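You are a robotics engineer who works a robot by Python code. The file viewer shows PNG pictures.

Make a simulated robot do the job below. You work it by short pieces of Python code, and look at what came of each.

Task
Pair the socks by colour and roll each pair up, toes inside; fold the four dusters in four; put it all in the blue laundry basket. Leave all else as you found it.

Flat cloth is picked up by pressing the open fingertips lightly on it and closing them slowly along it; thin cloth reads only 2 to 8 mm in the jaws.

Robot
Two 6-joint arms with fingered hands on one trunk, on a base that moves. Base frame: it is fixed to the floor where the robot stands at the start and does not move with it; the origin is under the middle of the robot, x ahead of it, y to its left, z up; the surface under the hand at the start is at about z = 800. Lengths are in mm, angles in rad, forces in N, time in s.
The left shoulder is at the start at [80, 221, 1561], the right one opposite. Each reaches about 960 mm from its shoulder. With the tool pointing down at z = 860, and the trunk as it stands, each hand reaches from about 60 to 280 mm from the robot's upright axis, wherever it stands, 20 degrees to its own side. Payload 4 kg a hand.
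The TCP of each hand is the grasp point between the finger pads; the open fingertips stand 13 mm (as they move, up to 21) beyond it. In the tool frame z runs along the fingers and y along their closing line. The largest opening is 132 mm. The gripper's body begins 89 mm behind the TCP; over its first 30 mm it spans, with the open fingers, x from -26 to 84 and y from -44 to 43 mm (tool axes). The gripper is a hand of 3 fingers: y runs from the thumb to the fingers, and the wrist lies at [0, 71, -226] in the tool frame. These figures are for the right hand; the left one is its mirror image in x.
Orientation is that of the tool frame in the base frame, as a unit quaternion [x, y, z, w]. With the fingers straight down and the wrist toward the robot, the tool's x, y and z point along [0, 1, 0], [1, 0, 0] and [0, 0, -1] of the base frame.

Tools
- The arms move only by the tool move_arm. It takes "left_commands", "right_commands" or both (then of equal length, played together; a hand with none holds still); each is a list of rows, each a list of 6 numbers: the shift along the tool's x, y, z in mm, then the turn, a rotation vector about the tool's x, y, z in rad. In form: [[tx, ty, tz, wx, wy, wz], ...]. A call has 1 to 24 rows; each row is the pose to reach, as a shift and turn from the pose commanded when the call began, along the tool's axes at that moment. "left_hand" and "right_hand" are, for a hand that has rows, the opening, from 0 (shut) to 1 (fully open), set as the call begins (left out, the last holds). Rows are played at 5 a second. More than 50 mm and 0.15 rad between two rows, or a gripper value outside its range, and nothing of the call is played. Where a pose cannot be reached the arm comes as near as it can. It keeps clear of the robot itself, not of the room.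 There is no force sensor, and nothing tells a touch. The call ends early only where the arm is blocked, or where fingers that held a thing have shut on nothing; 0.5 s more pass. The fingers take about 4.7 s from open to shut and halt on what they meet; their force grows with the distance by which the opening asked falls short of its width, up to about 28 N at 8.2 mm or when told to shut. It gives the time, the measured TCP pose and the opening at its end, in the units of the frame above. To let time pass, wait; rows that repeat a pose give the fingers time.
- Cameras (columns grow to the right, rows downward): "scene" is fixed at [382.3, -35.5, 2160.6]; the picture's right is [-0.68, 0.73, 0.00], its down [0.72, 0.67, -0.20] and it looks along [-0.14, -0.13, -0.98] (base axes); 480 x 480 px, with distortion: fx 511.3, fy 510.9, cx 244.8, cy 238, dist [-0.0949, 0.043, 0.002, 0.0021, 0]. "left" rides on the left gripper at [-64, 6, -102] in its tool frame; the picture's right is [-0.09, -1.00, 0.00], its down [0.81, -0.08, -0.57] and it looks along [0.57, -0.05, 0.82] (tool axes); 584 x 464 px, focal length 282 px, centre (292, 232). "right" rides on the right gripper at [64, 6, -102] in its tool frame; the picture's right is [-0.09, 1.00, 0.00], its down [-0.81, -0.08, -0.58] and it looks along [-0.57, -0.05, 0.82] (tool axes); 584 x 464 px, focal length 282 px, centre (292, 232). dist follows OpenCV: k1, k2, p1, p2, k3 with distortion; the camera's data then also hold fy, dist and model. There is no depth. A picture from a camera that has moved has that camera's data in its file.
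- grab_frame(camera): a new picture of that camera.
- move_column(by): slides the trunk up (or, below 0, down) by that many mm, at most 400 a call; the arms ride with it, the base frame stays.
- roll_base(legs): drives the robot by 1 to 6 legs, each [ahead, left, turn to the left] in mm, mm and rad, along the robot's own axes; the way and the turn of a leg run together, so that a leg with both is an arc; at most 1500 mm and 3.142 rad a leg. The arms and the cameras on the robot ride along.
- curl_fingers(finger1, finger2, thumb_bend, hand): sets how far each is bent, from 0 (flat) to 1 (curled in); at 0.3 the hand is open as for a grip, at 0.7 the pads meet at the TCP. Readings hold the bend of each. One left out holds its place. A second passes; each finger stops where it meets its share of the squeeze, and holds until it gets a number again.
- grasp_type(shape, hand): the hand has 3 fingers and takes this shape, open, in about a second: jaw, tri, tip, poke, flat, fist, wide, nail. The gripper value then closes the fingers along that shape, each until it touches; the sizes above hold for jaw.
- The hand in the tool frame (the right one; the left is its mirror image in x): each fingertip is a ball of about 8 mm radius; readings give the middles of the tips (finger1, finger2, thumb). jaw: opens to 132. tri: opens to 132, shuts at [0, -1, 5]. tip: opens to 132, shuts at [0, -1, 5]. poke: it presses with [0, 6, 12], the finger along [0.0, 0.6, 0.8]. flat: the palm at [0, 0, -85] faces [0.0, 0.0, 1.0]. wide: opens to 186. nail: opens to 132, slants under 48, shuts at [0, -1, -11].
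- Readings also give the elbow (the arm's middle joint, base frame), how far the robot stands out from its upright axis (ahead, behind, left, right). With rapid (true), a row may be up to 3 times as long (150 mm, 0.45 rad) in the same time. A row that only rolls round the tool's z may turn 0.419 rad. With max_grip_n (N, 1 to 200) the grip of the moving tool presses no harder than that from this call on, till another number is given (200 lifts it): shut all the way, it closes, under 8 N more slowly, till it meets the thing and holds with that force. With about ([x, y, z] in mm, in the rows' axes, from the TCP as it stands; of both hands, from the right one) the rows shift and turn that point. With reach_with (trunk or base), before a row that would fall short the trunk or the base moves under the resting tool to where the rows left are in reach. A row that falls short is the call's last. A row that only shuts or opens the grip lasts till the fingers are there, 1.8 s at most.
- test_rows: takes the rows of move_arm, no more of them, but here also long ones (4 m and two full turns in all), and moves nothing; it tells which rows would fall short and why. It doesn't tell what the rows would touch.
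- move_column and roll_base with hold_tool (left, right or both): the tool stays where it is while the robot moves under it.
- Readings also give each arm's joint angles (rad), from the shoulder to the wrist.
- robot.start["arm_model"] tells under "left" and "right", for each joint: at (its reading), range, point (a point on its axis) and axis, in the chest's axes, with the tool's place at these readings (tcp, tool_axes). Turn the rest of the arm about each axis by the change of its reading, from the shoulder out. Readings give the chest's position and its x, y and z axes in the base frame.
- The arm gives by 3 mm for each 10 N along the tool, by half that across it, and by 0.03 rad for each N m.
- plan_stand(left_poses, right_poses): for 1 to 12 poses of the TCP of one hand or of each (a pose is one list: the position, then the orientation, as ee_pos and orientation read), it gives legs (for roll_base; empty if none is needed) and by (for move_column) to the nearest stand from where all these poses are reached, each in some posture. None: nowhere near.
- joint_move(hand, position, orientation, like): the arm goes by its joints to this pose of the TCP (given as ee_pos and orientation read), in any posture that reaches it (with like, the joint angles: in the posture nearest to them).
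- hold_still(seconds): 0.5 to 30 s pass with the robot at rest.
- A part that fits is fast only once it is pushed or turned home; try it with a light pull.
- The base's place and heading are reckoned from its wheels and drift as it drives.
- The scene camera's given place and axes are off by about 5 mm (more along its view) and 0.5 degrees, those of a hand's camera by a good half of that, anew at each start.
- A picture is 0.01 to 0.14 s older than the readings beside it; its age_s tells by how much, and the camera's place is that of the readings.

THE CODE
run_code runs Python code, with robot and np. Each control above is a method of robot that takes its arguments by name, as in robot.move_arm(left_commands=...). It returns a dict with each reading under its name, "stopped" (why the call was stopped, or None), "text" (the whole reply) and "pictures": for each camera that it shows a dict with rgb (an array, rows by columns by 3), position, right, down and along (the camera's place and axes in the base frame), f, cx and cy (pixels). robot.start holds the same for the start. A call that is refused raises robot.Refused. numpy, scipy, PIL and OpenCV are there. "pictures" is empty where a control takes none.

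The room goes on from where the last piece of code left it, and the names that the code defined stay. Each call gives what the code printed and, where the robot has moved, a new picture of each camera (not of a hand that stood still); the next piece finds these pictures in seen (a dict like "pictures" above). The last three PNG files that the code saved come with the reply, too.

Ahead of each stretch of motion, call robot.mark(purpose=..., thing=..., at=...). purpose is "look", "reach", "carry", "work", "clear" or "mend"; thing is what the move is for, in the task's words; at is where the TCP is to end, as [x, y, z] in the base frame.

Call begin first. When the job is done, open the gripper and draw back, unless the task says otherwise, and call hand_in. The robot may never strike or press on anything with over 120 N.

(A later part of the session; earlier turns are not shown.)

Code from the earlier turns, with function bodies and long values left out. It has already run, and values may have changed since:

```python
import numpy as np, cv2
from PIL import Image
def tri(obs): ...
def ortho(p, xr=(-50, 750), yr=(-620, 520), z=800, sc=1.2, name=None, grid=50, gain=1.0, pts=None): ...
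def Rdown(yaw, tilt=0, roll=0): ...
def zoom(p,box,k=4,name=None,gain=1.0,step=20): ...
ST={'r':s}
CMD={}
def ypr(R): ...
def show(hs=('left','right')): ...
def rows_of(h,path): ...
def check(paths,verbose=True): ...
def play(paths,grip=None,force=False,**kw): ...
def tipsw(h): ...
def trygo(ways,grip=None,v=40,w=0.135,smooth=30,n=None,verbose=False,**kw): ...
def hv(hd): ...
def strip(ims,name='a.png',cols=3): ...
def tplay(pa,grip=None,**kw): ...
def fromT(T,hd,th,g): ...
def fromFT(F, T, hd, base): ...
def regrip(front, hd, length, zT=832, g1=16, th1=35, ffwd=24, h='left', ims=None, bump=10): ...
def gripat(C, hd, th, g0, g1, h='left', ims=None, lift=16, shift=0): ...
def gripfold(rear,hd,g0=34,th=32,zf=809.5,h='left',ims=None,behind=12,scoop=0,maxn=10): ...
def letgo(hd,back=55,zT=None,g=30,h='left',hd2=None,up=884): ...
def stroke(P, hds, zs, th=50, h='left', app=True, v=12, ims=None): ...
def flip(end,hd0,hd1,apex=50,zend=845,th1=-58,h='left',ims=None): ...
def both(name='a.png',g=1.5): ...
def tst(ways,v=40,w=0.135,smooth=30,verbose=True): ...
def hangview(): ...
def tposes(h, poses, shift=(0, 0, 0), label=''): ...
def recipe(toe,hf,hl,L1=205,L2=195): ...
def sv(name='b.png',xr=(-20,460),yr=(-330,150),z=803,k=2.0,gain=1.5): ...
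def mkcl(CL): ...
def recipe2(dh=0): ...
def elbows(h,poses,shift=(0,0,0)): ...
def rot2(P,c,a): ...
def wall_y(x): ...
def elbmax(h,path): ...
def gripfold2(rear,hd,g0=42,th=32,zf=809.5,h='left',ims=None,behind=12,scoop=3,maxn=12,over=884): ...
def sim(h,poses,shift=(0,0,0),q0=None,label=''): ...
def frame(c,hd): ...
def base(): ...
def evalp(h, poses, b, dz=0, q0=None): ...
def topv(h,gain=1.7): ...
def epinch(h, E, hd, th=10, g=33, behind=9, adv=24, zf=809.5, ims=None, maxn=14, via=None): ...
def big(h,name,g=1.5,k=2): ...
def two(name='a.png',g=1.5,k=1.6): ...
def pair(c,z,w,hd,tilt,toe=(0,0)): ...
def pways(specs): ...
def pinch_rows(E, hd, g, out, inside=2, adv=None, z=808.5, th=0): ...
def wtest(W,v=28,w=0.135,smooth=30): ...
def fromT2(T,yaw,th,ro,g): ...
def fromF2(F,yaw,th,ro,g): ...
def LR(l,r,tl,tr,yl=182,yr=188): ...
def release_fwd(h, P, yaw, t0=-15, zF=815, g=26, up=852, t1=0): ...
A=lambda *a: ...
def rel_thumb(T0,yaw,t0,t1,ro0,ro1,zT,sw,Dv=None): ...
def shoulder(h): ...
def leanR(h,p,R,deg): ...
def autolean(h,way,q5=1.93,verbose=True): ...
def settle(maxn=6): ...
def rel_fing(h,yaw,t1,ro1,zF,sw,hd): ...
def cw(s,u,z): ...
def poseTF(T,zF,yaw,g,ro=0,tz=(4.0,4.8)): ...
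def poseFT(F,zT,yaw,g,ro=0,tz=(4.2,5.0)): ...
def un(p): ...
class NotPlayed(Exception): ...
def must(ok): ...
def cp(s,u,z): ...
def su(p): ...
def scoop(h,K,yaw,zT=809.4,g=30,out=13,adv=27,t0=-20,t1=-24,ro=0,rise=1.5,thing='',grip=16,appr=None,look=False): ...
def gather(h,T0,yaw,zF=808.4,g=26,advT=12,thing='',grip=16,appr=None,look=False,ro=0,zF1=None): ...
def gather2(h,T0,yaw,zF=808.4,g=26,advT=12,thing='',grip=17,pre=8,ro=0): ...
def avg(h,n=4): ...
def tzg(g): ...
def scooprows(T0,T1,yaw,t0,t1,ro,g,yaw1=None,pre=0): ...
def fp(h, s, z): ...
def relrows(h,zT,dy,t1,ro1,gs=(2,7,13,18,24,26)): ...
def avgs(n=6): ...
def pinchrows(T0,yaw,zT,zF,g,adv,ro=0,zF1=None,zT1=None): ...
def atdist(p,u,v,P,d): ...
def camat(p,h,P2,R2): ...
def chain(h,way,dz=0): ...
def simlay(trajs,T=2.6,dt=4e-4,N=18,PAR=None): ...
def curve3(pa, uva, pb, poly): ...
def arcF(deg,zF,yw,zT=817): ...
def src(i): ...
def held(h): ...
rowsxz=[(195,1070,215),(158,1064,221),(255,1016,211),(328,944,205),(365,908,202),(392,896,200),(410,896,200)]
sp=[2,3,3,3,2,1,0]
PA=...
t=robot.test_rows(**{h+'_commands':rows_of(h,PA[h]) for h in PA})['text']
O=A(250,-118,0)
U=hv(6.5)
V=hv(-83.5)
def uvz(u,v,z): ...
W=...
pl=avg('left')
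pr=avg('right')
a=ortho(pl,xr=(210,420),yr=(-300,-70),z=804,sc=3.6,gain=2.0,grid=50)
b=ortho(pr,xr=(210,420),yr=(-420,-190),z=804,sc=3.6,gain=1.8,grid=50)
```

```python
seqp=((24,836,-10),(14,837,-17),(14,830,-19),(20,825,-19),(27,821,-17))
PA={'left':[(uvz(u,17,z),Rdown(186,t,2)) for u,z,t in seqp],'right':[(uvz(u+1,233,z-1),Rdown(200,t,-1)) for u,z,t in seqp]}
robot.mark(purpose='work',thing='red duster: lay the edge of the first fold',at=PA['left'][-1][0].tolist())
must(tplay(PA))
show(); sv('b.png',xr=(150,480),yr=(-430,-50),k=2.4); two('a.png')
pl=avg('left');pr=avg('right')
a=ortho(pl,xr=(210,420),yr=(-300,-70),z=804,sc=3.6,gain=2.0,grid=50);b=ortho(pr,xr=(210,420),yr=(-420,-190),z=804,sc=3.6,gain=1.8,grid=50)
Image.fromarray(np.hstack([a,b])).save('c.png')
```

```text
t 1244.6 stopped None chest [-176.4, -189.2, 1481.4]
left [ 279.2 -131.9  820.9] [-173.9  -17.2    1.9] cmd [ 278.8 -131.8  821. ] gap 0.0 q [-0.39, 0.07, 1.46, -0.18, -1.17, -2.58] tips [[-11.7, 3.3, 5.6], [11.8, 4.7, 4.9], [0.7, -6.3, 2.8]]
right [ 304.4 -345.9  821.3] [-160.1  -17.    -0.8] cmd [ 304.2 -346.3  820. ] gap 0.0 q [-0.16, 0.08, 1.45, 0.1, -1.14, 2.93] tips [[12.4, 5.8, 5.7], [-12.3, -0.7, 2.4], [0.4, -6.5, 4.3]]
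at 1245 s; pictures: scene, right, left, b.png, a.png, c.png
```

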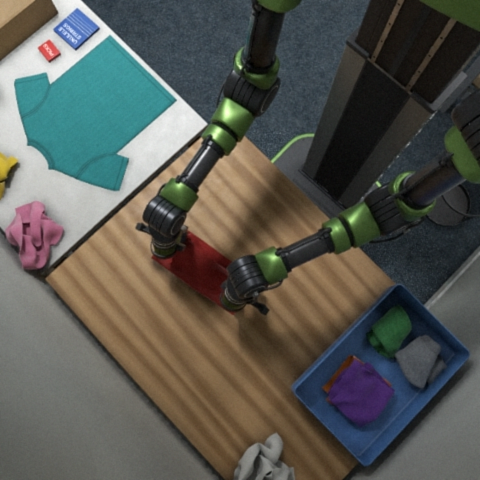

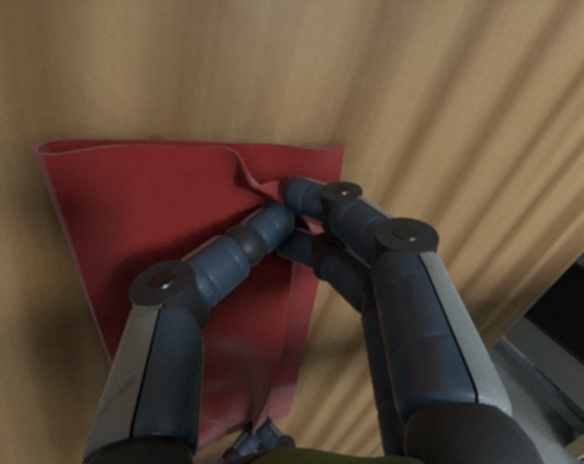

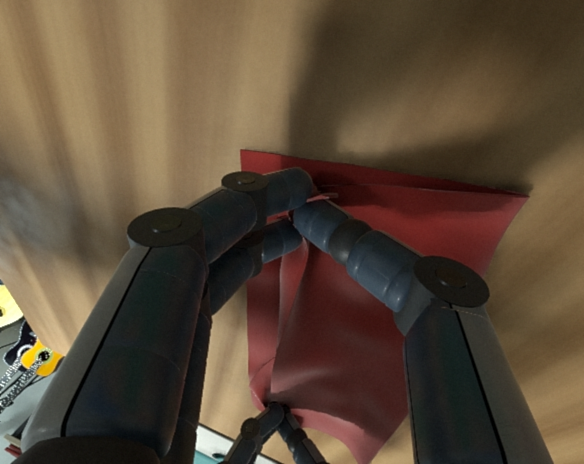

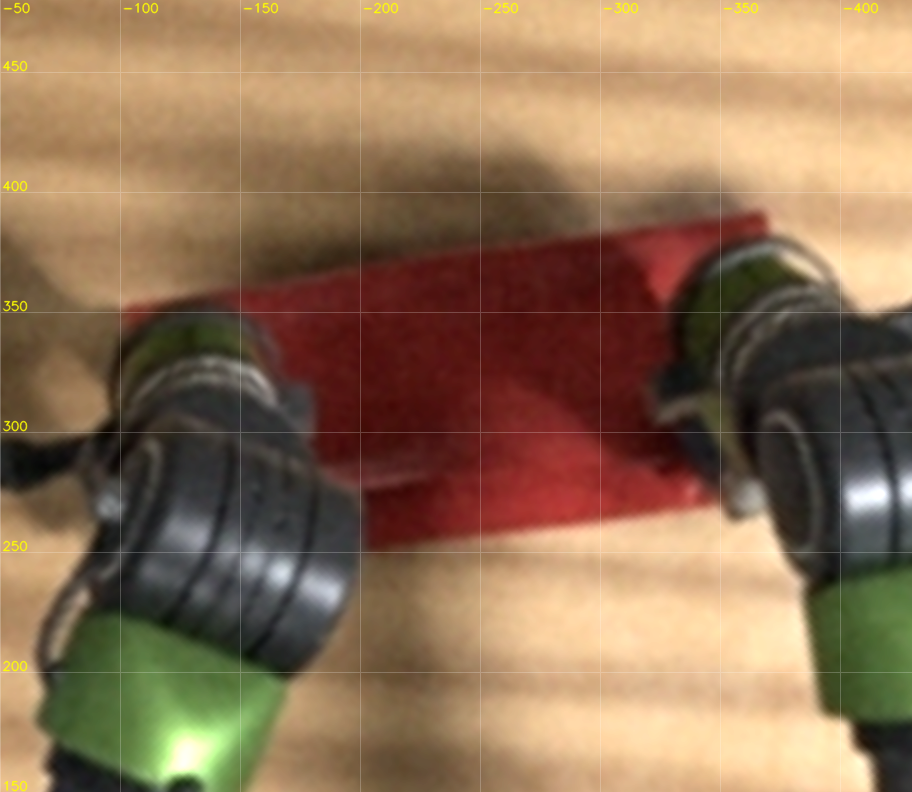

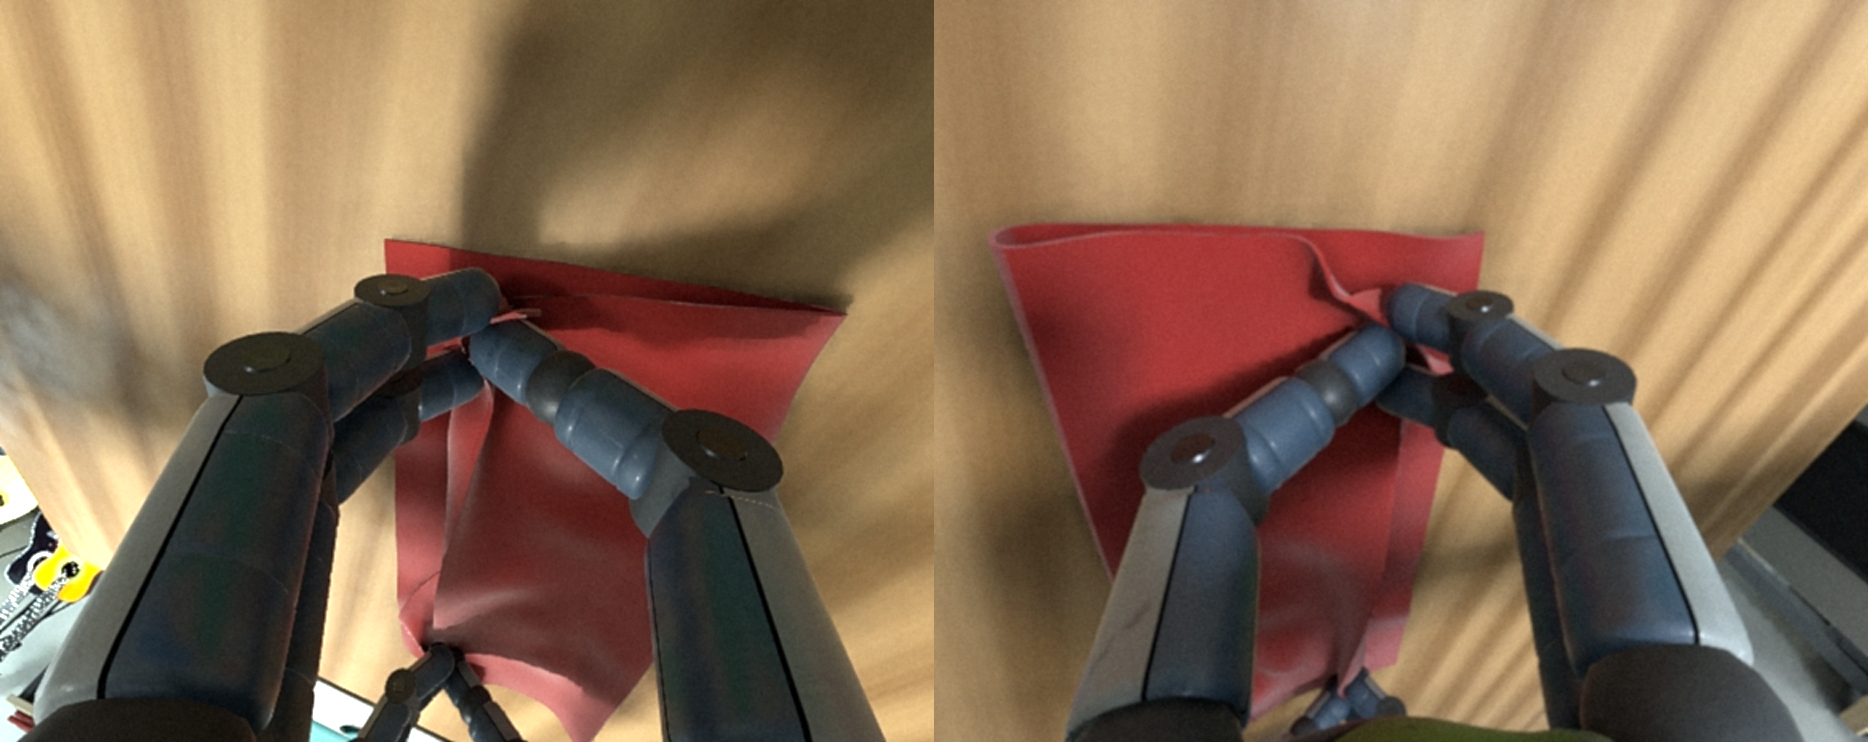

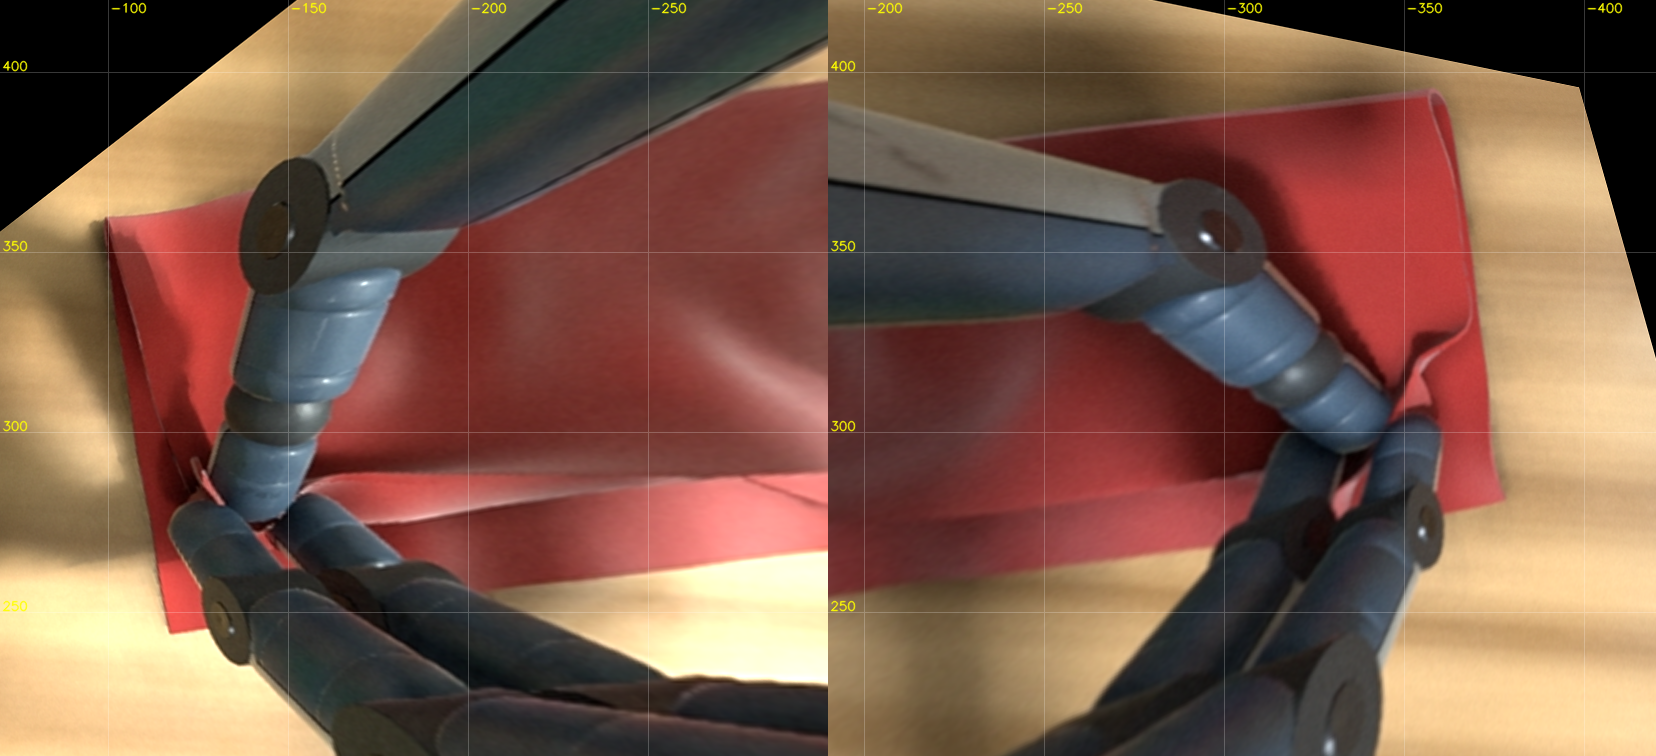

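```python
TL=tipsw('left')[2];TR_=tipsw('right')[2];print(TL,TR_)
def iron(T0,y0,y1,zT,zF,gs=(-5,-5,1,6.5,12,17.5,23,24),shift=A(0,0,0),zF1=None):
    rows=[]
    for i,g_ in enumerate(gs):
        k=i/(len(gs)-1);T=np.r_[(T0+shift*min(1,(i+1)/2))[:2],zT]
        rows.append(poseTF(T,zF if zF1 is None else zF+(zF1-zF)*k*k,y0+(y1-y0)*k,g_,0,(3.6,5.0)))
    return rows
rl=iron(TL,186,178,809.3,811.2,shift=U*3,zF1=811.8);rr=iron(TR_,200,200,808.8,810.6,shift=U*3,zF1=811.2)
robot.mark(purpose='work',thing='red duster: let go and smooth the edge',at=rl[-1][0].tolist())
must(tplay({'left':[(rl[0][0]+A(0,0,1.5),Rdown(186,-14,1)),rl[1]],'right':[(rr[0][0]+A(0,0,1.5),Rdown(200,-14,0)),rr[1]]}))
print(np.round(tipsw('left'),1),np.round(tipsw('right'),1))
must(tplay({'left':rl[2:],'right':rr[2:]},{'left':24/132,'right':24/132}))
show();print(np.round(tipsw('left'),1),np.round(tipsw('right'),1))
sv('b.png',xr=(150,480),yr=(-430,-50),k=2.4)
pl=avg('left');pr=avg('right')
a=ortho(pl,xr=(210,420),yr=(-300,-70),z=804,sc=3.6,gain=2.0,grid=50);b=ortho(pr,xr=(210,420),yr=(-420,-190),z=804,sc=3.6,gain=1.8,grid=50)
Image.fromarray(np.hstack([a,b])).save('c.png')
```

```text
[ 284.45171977 -132.13271925  816.38499377] [ 309.17355001 -344.53125297  815.28005383]
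[[ 277.1 -121.3  812.4]
 [ 277.8 -144.8  813.5]
 [ 288.2 -131.2  814. ]] [[ 305.2 -359.4  812.6]
 [ 303.4 -333.7  814.1]
 [ 312.3 -342.3  812. ]]
t 1247.6 stopped None chest [-178.7, -188.7, 1481.5]
left [ 268.5 -131.2  819.2] [178.   -4.8  -0.2] cmd [ 266.9 -131.1  814.9] gap 27.2 q [-0.47, -0.06, 1.59, -0.3, -0.98, -2.6] tips [[-12.7, 20.3, 5.4], [11.7, 20.4, 4.8], [0.2, -23.8, 3.8]]
right [ 294.3 -350.1  818.6] [-159.9   -4.6   -0.2] cmd [ 292.8 -351.2  814.3] gap 25.8 q [-0.12, -0.08, 1.6, 0.17, -0.92, 2.85] tips [[11.6, 19.6, 5.1], [-11.9, 20.2, 5.1], [0.7, -24.7, 4.5]]
[[ 248.3 -117.8  815.5]
 [ 247.4 -142.1  816.1]
 [ 291.9 -132.2  813.4]] [[ 279.6 -367.8  815.1]
 [ 270.9 -346.   815.2]
 [ 317.3 -342.4  812.1]]
at 1248 s; pictures: scene, right, left, b.png, c.png
```

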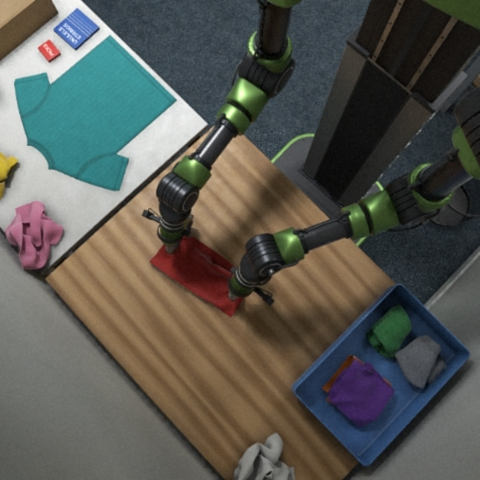

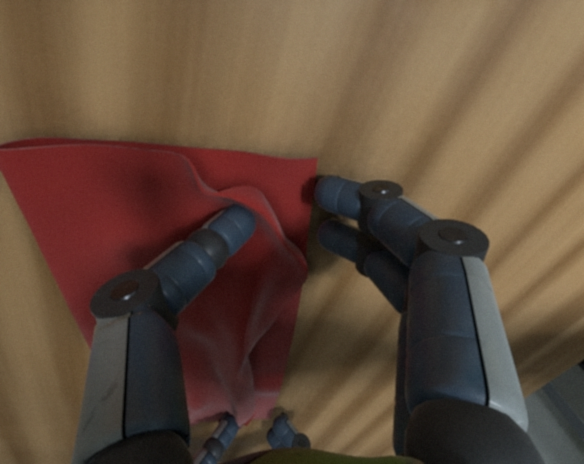

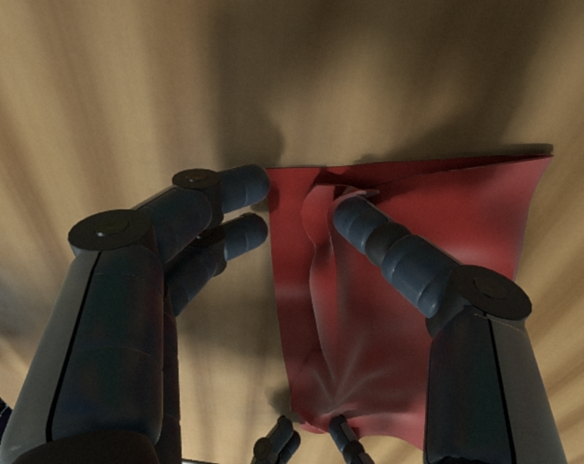

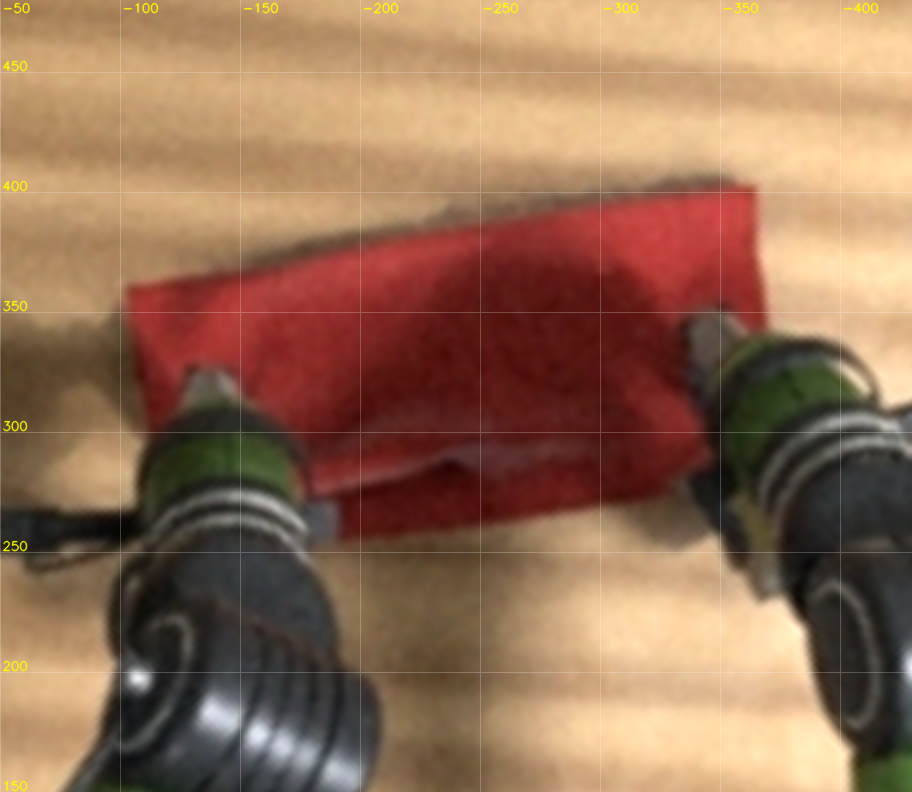

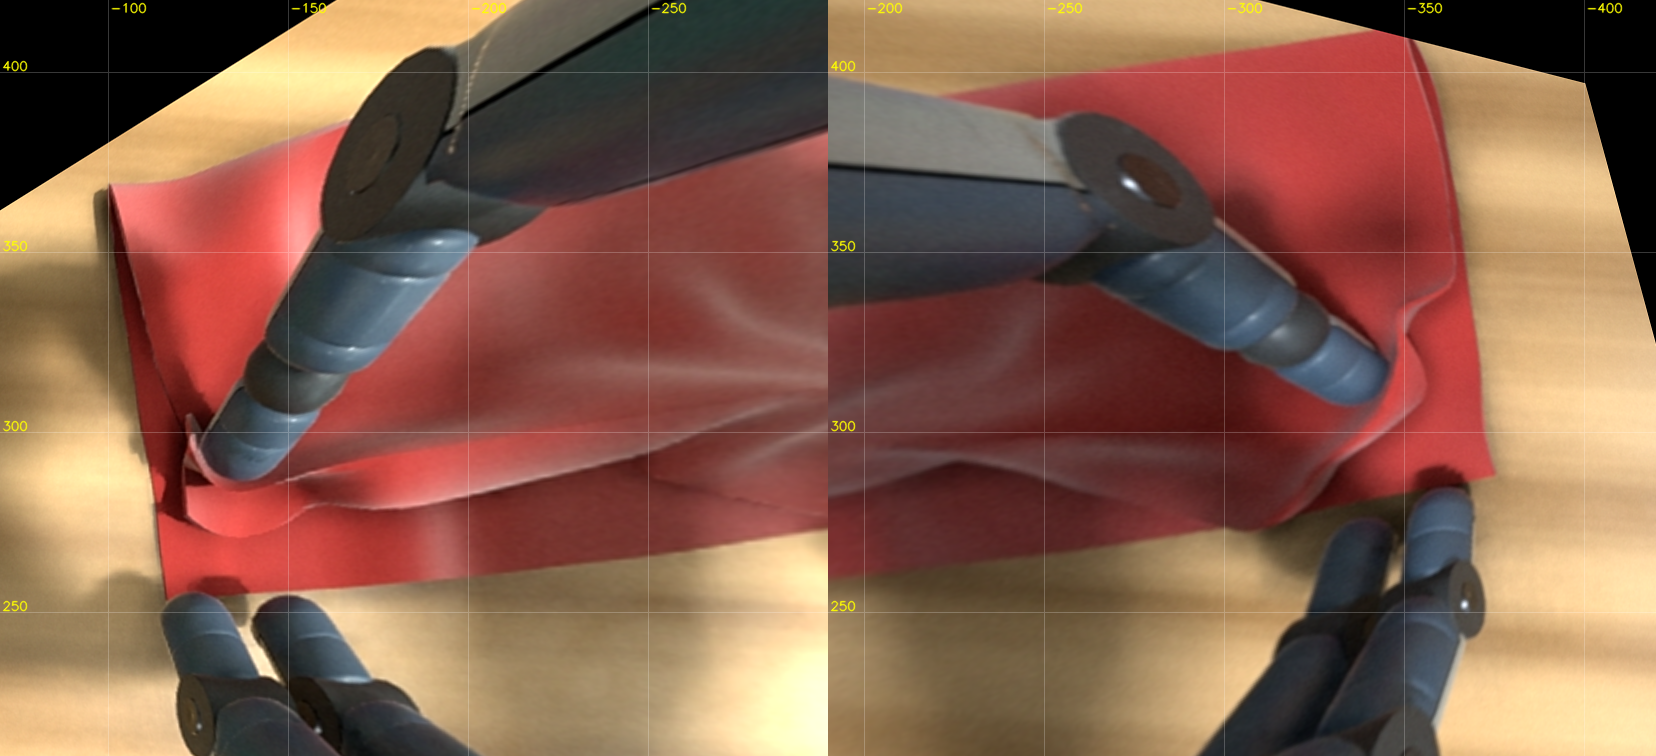

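```python
robot.mark(purpose='clear',thing='red duster: first fold',at=(CMD['left'][0]+A(6,0,42)).tolist())
W={h:[(CMD[h][0]+A(3,0,14),CMD[h][1]),(CMD[h][0]+A(6,0,42),CMD[h][1])] for h in ('left','right')}
must(trygo(W,v=14,smooth=6))
pl=avg('left');pr=avg('right')
a=ortho(pl,xr=(210,420),yr=(-300,-70),z=806,sc=3.6,gain=2.1,grid=50);b=ortho(pr,xr=(210,420),yr=(-420,-190),z=806,sc=3.6,gain=2.0,grid=50)
Image.fromarray(np.hstack([a,b])).save('c.png')
strip([zoom(pl,(220,100,420,400),3.2,gain=2.5,step=20),zoom(pr,(170,100,370,400),3.2,gain=2.3,step=20)],'a.png',2)
ortho(avgs(),xr=(200,440),yr=(-420,-60),z=805,sc=3,gain=2.0,name='b.png')
```

```text
at 1249 s; pictures: scene, right, left, c.png, a.png, b.png
```

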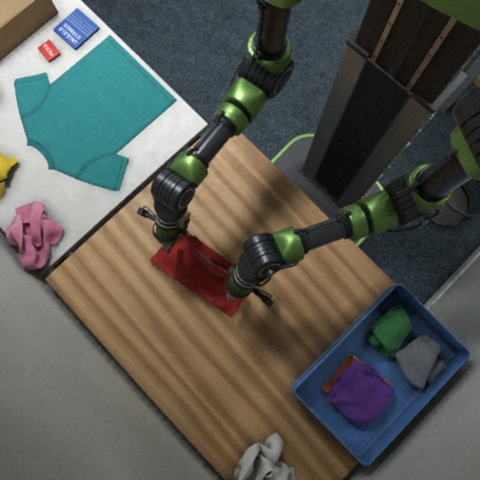

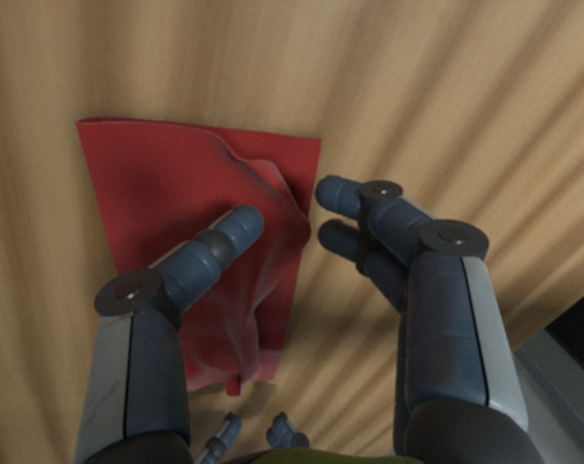

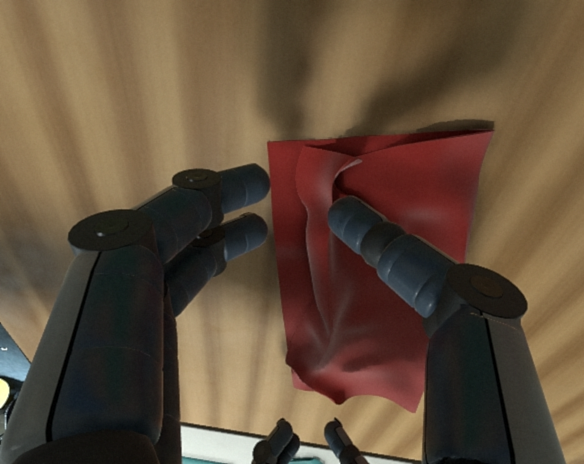

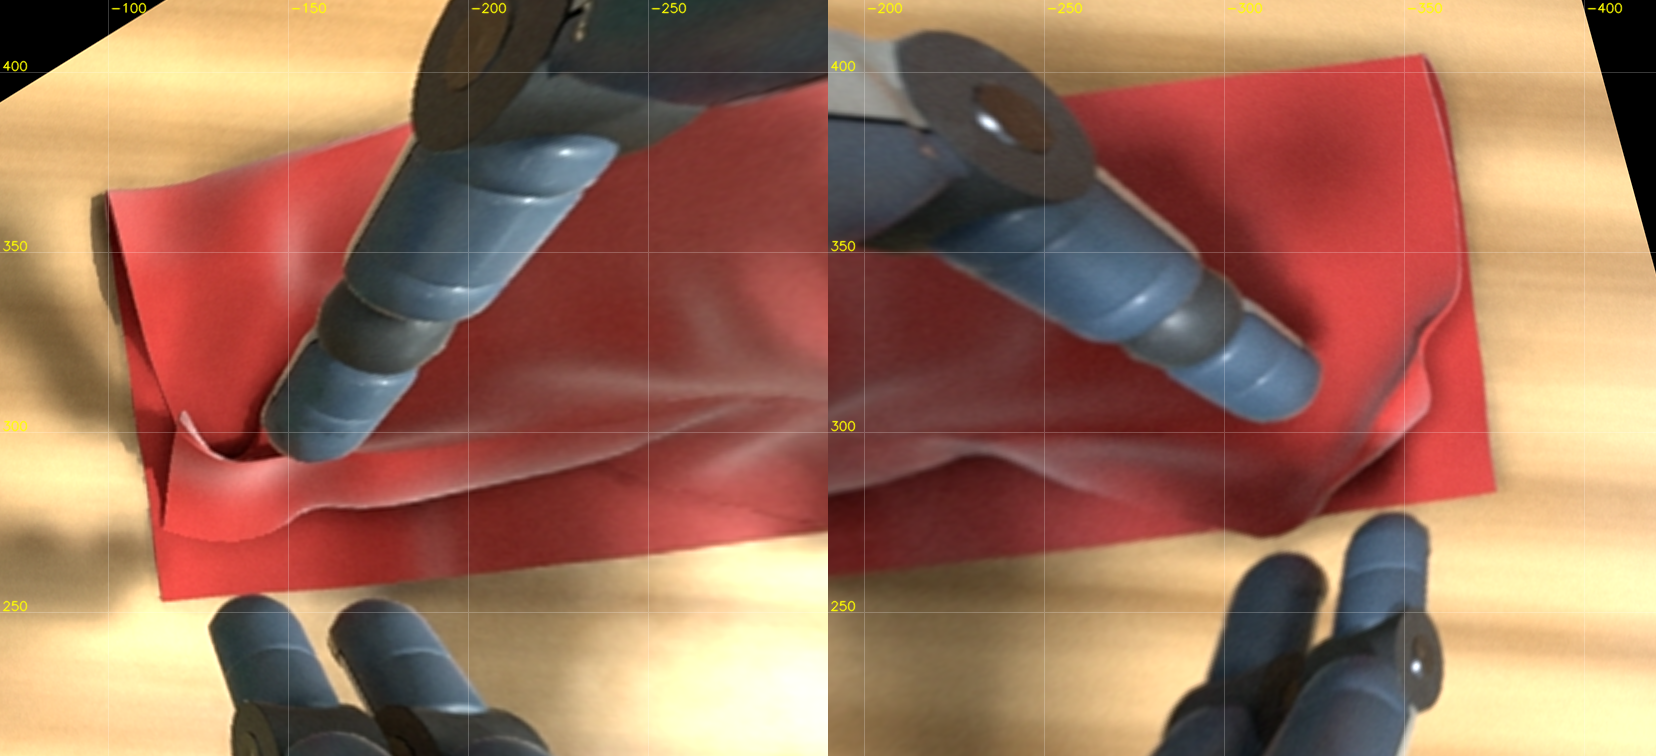

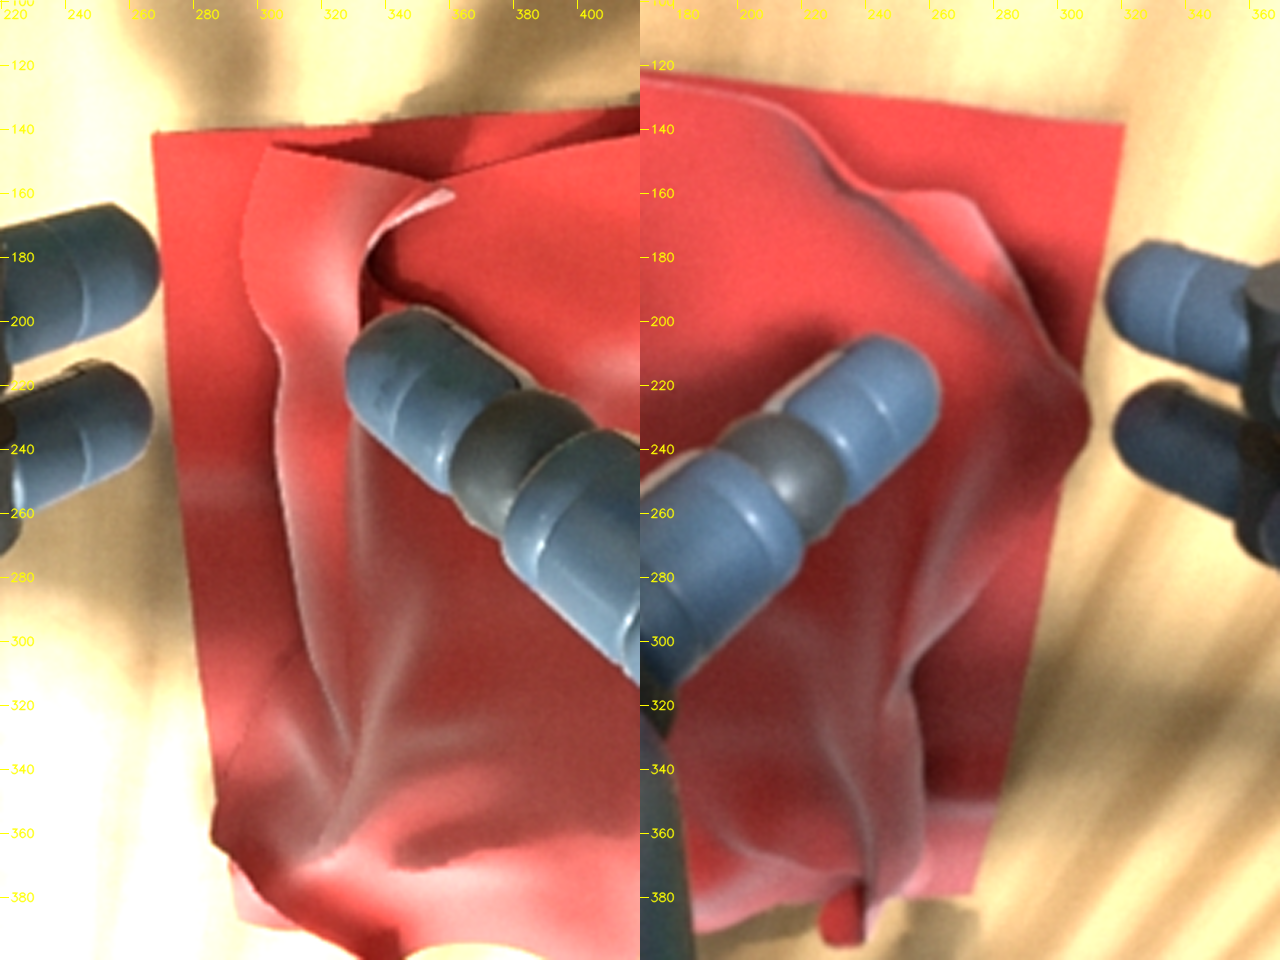

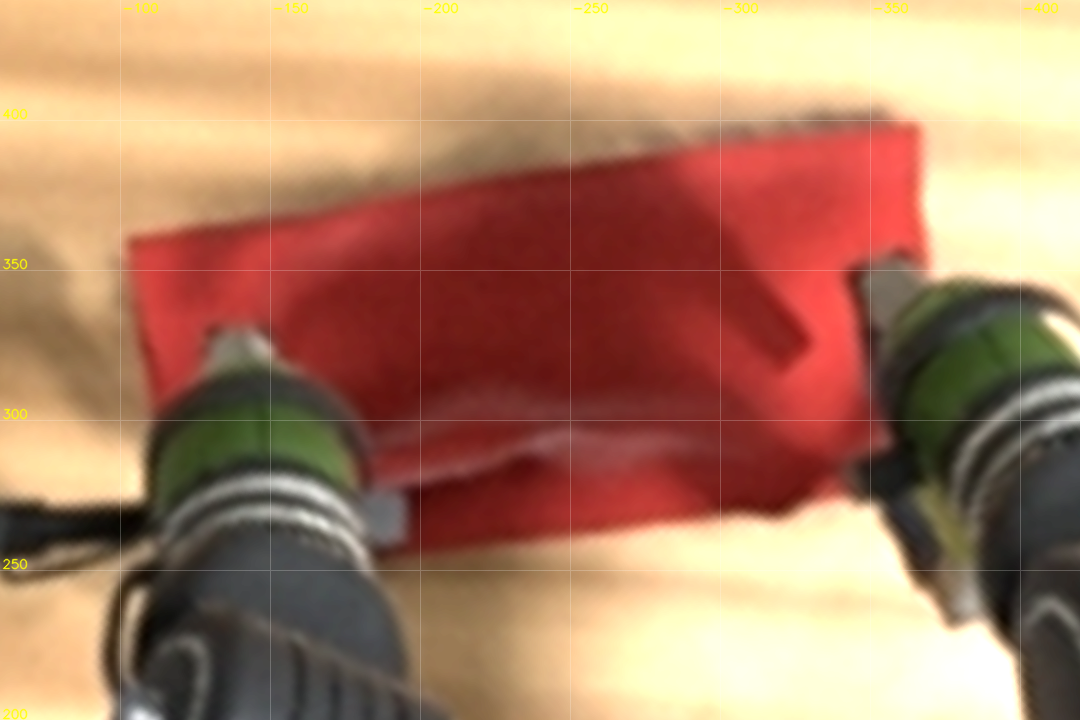

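```python
pl=avg('left',8);pr=avg('right',8)
strip([zoom(pl,(270,300,400,430),7,gain=2.6,step=20),zoom(pr,(200,120,330,250),7,gain=2.4,step=20)],'a.png',2)
print('peak',tri([(pl,340,405),(pr,240,158)]),tri([(pl,340,405),(pr,272,163)]))
print('front',tri([(pl,286,362),(pr,310,230)]))
print('leftridge',tri([(pl,361,161),(pr,228,393)]))
print('mid',tri([(pl,328,330),(pr,253,309)]))
```

```text
peak (array([ 327.21699712, -361.10484361,  823.58561258]), [array([-2.8, -0.4]), array([-5.7, -0.3])]) (array([ 319.29668446, -361.17043692,  824.91151427]), [array([-10.9,   0.1]), array([-21.6,  -1. ])])
front (array([ 273.45490751, -319.28100996,  810.74640156]), [array([ 0.2, -0.1]), array([0.3, 0. ])])
leftridge (array([ 301.49097177, -117.86760256,  815.87501223]), [array([-4.8,  0. ]), array([-2.5,  0.4])])
mid (array([ 301.06251304, -250.92683754,  821.41158346]), [array([-3.8, -0.1]), array([-4.1, -0.1])])
at 1249 s; pictures: a.png
```

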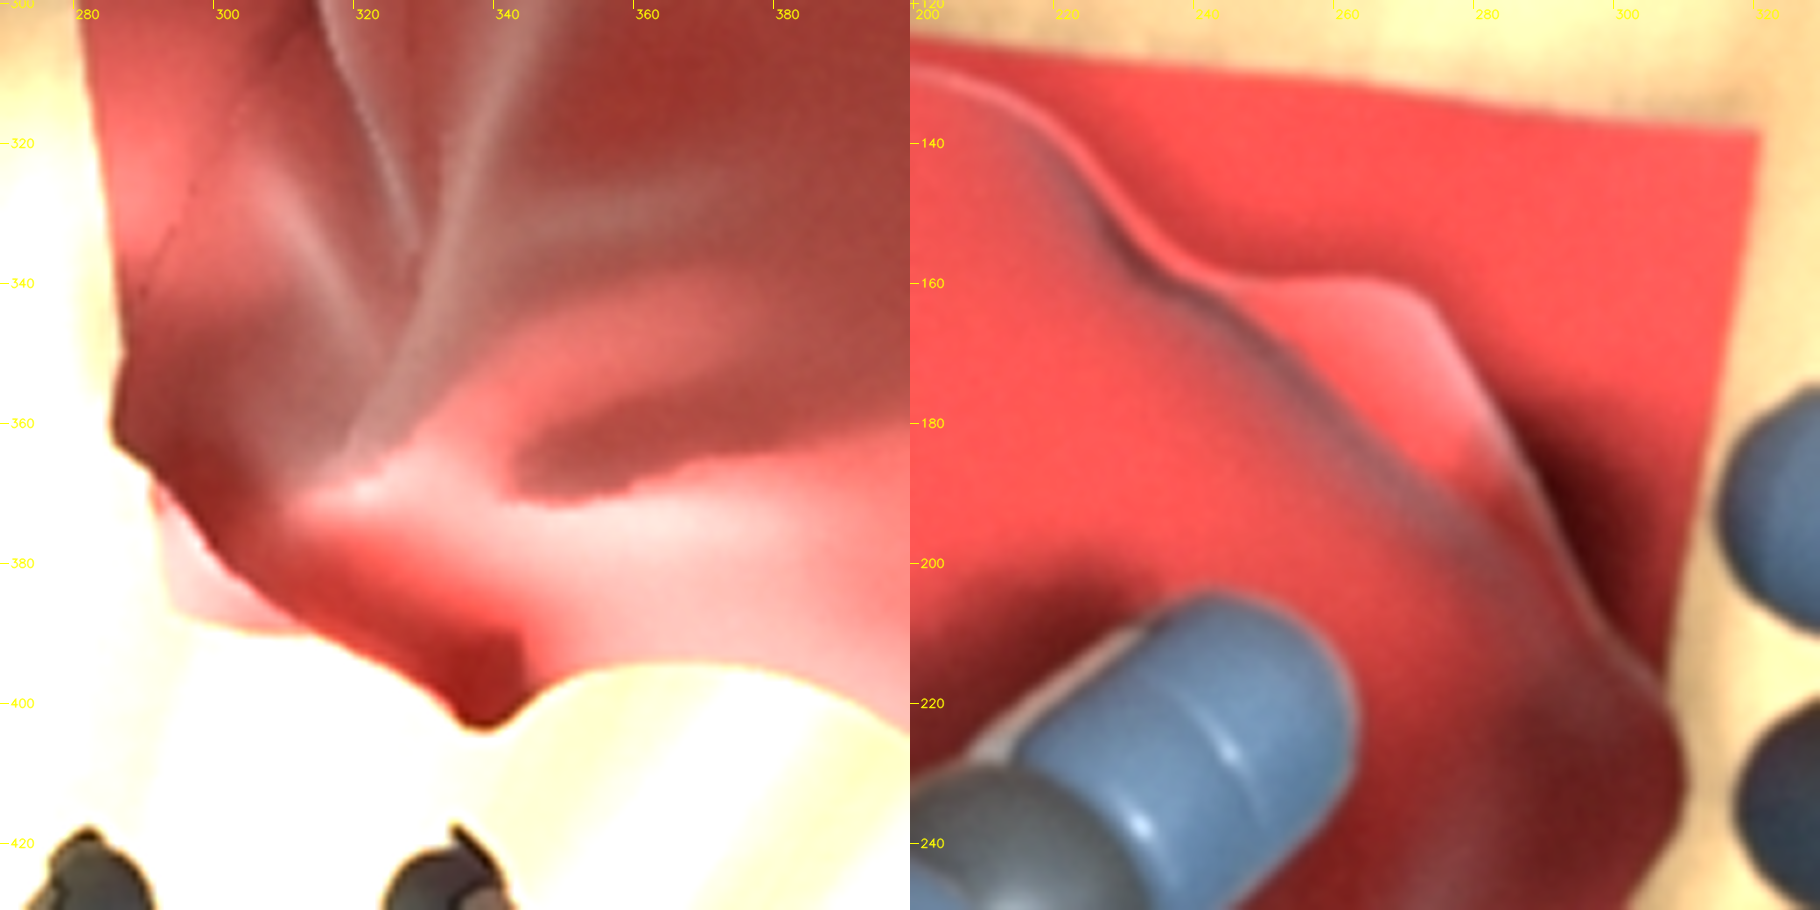

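```python
n_=hv(232);Rr=A(303,-343,0)
TR0=Rr-n_*53+A(0,0,809.0);gR=46
pR=poseTF(TR0,821.5,232,gR,0,tzg(gR))
TL0=A(321,-135,808.5);gL=24
pL=poseTF(TL0,809.3,181,gL,0,(3.8,5.1))
print(pR[0],ypr(pR[1]),pL[0],ypr(pL[1]))
robot.mark(purpose='mend',thing='red duster: smooth the curled edge',at=pL[0].tolist())
W={'left':[(pL[0]+A(-1,0,26),pL[1]),(pL[0]+A(-2,0,10),pL[1]),pL],'right':[(pR[0]+A(-1,-1,24),pR[1]),(pR[0]+A(-1,-1,10),pR[1]),pR]}
must(trygo(W,{'right':gR/132},v=12,smooth=8))
print(np.round(tipsw('left'),1),np.round(tipsw('right'),1),ST['r']['right_finger_gap'])
pl=avg('left');pr=avg('right')
strip([zoom(pl,(200,110,420,330),4,gain=2.6,step=20),zoom(pr,(190,110,410,330),4,gain=2.4,step=20)],'a.png',2)
```

```text
[ 316.91111662 -325.19458269  819.68959571] [-128.   -12.5   -0. ] [ 300.2253629  -135.36262264  813.37062195] [-179.    -2.9    0. ]
[[ 279.8 -124.1  811.9]
 [ 281.2 -147.8  811.8]
 [ 321.9 -135.9  810.6]] [[ 307.6 -356.6  823. ]
 [ 288.1 -341.3  823.5]
 [ 335.5 -300.3  811.7]] 46.0
at 1252 s; pictures: scene, right, left, a.png
```

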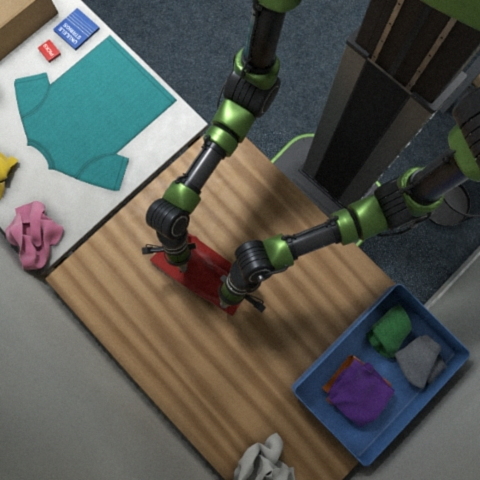

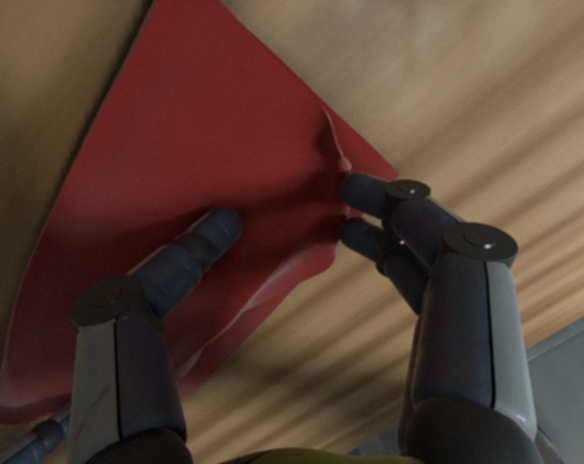

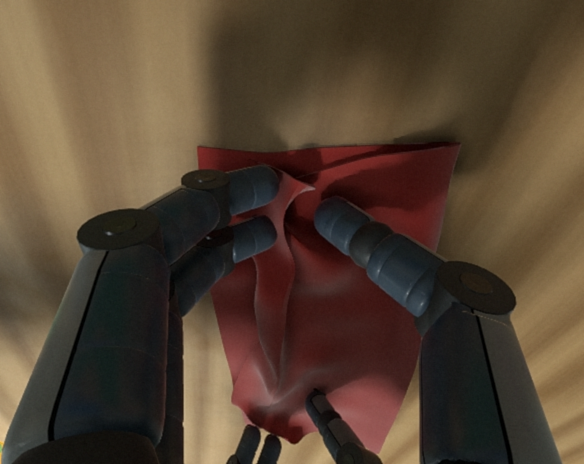

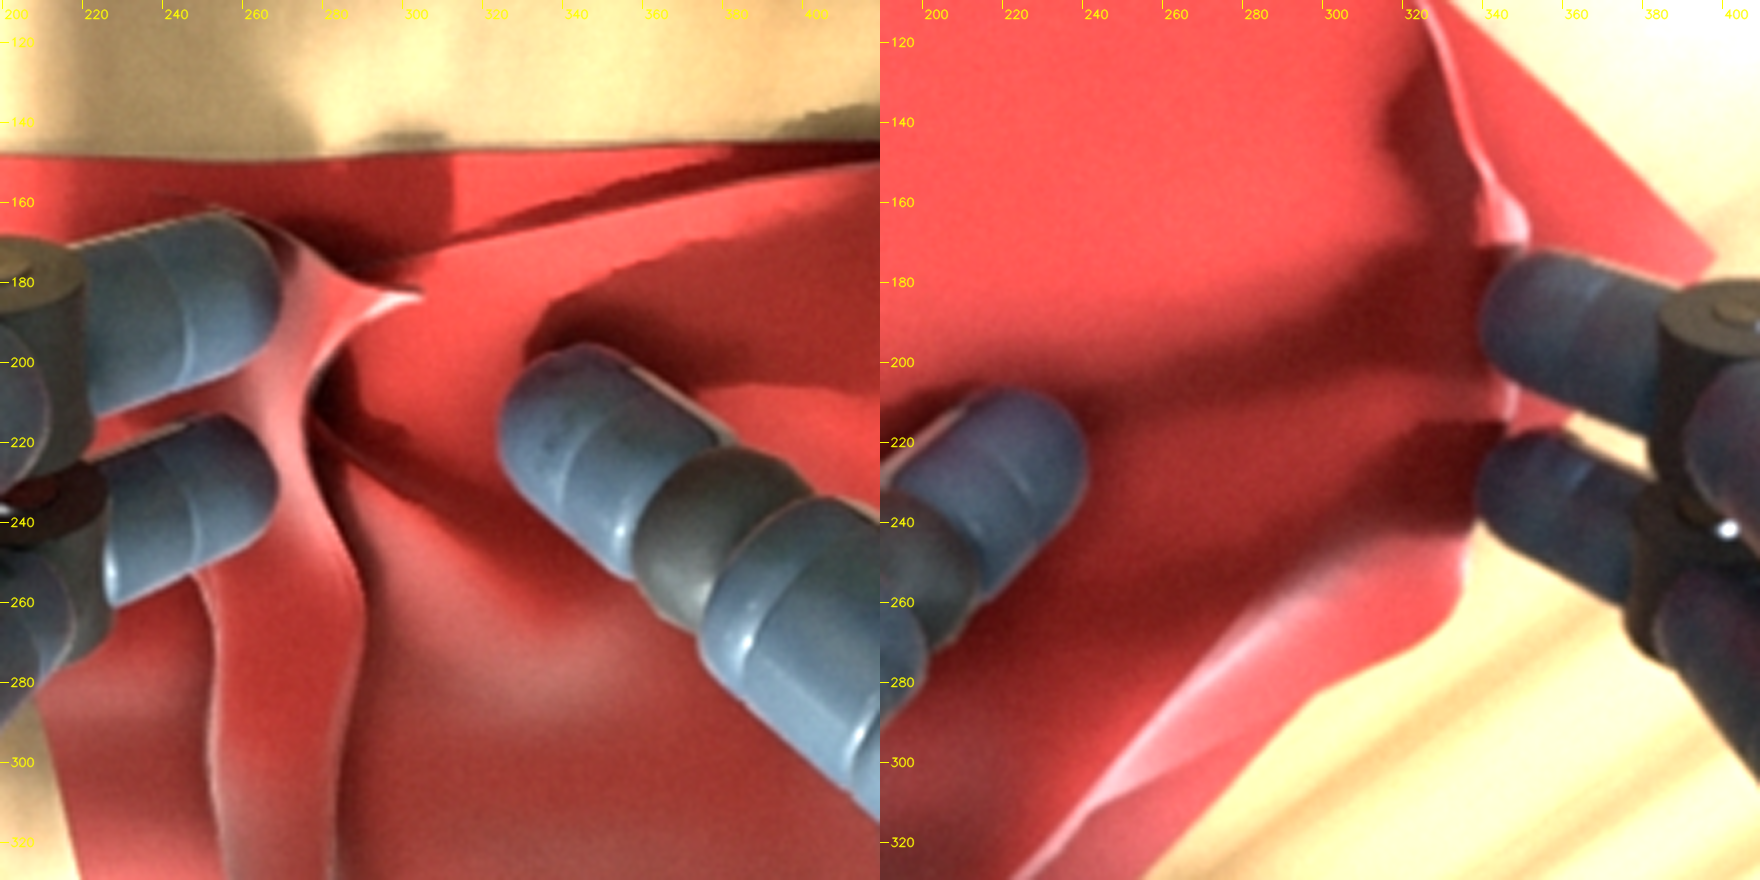

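```python
gl=(29,34.5,40,45,46,46);gr=(41,35.5,30,24.5,20,20);zr=(820.5,819.5,818.5,817.8,817.3,817.3)
PA={'left':[poseTF(TL0,809.3+0.1*i,181,g_,0,tzg(g_)) for i,g_ in enumerate(gl)],'right':[poseTF(TR0,z_,232,g_,0,tzg(g_)) for g_,z_ in zip(gr,zr)]}
must(tplay(PA,{'left':46/132,'right':20/132}))
print(np.round(tipsw('left'),1),np.round(tipsw('right'),1),ST['r']['left_finger_gap'],ST['r']['right_finger_gap'])
pl=avg('left');pr=avg('right')
strip([zoom(pl,(180,110,420,400),3.4,gain=2.6,step=20),zoom(pr,(190,80,430,370),3.4,gain=2.4,step=20)],'a.png',2)
```

```text
[[ 271.3 -122.9  810.5]
 [ 271.7 -148.   810.4]
 [ 306.7 -135.2  811.3]] [[ 325.7 -333.6  818.1]
 [ 308.6 -317.6  817.1]
 [ 332.5 -306.6  813.5]] 26.8 11.2
at 1254 s; pictures: scene, right, left, a.png
```

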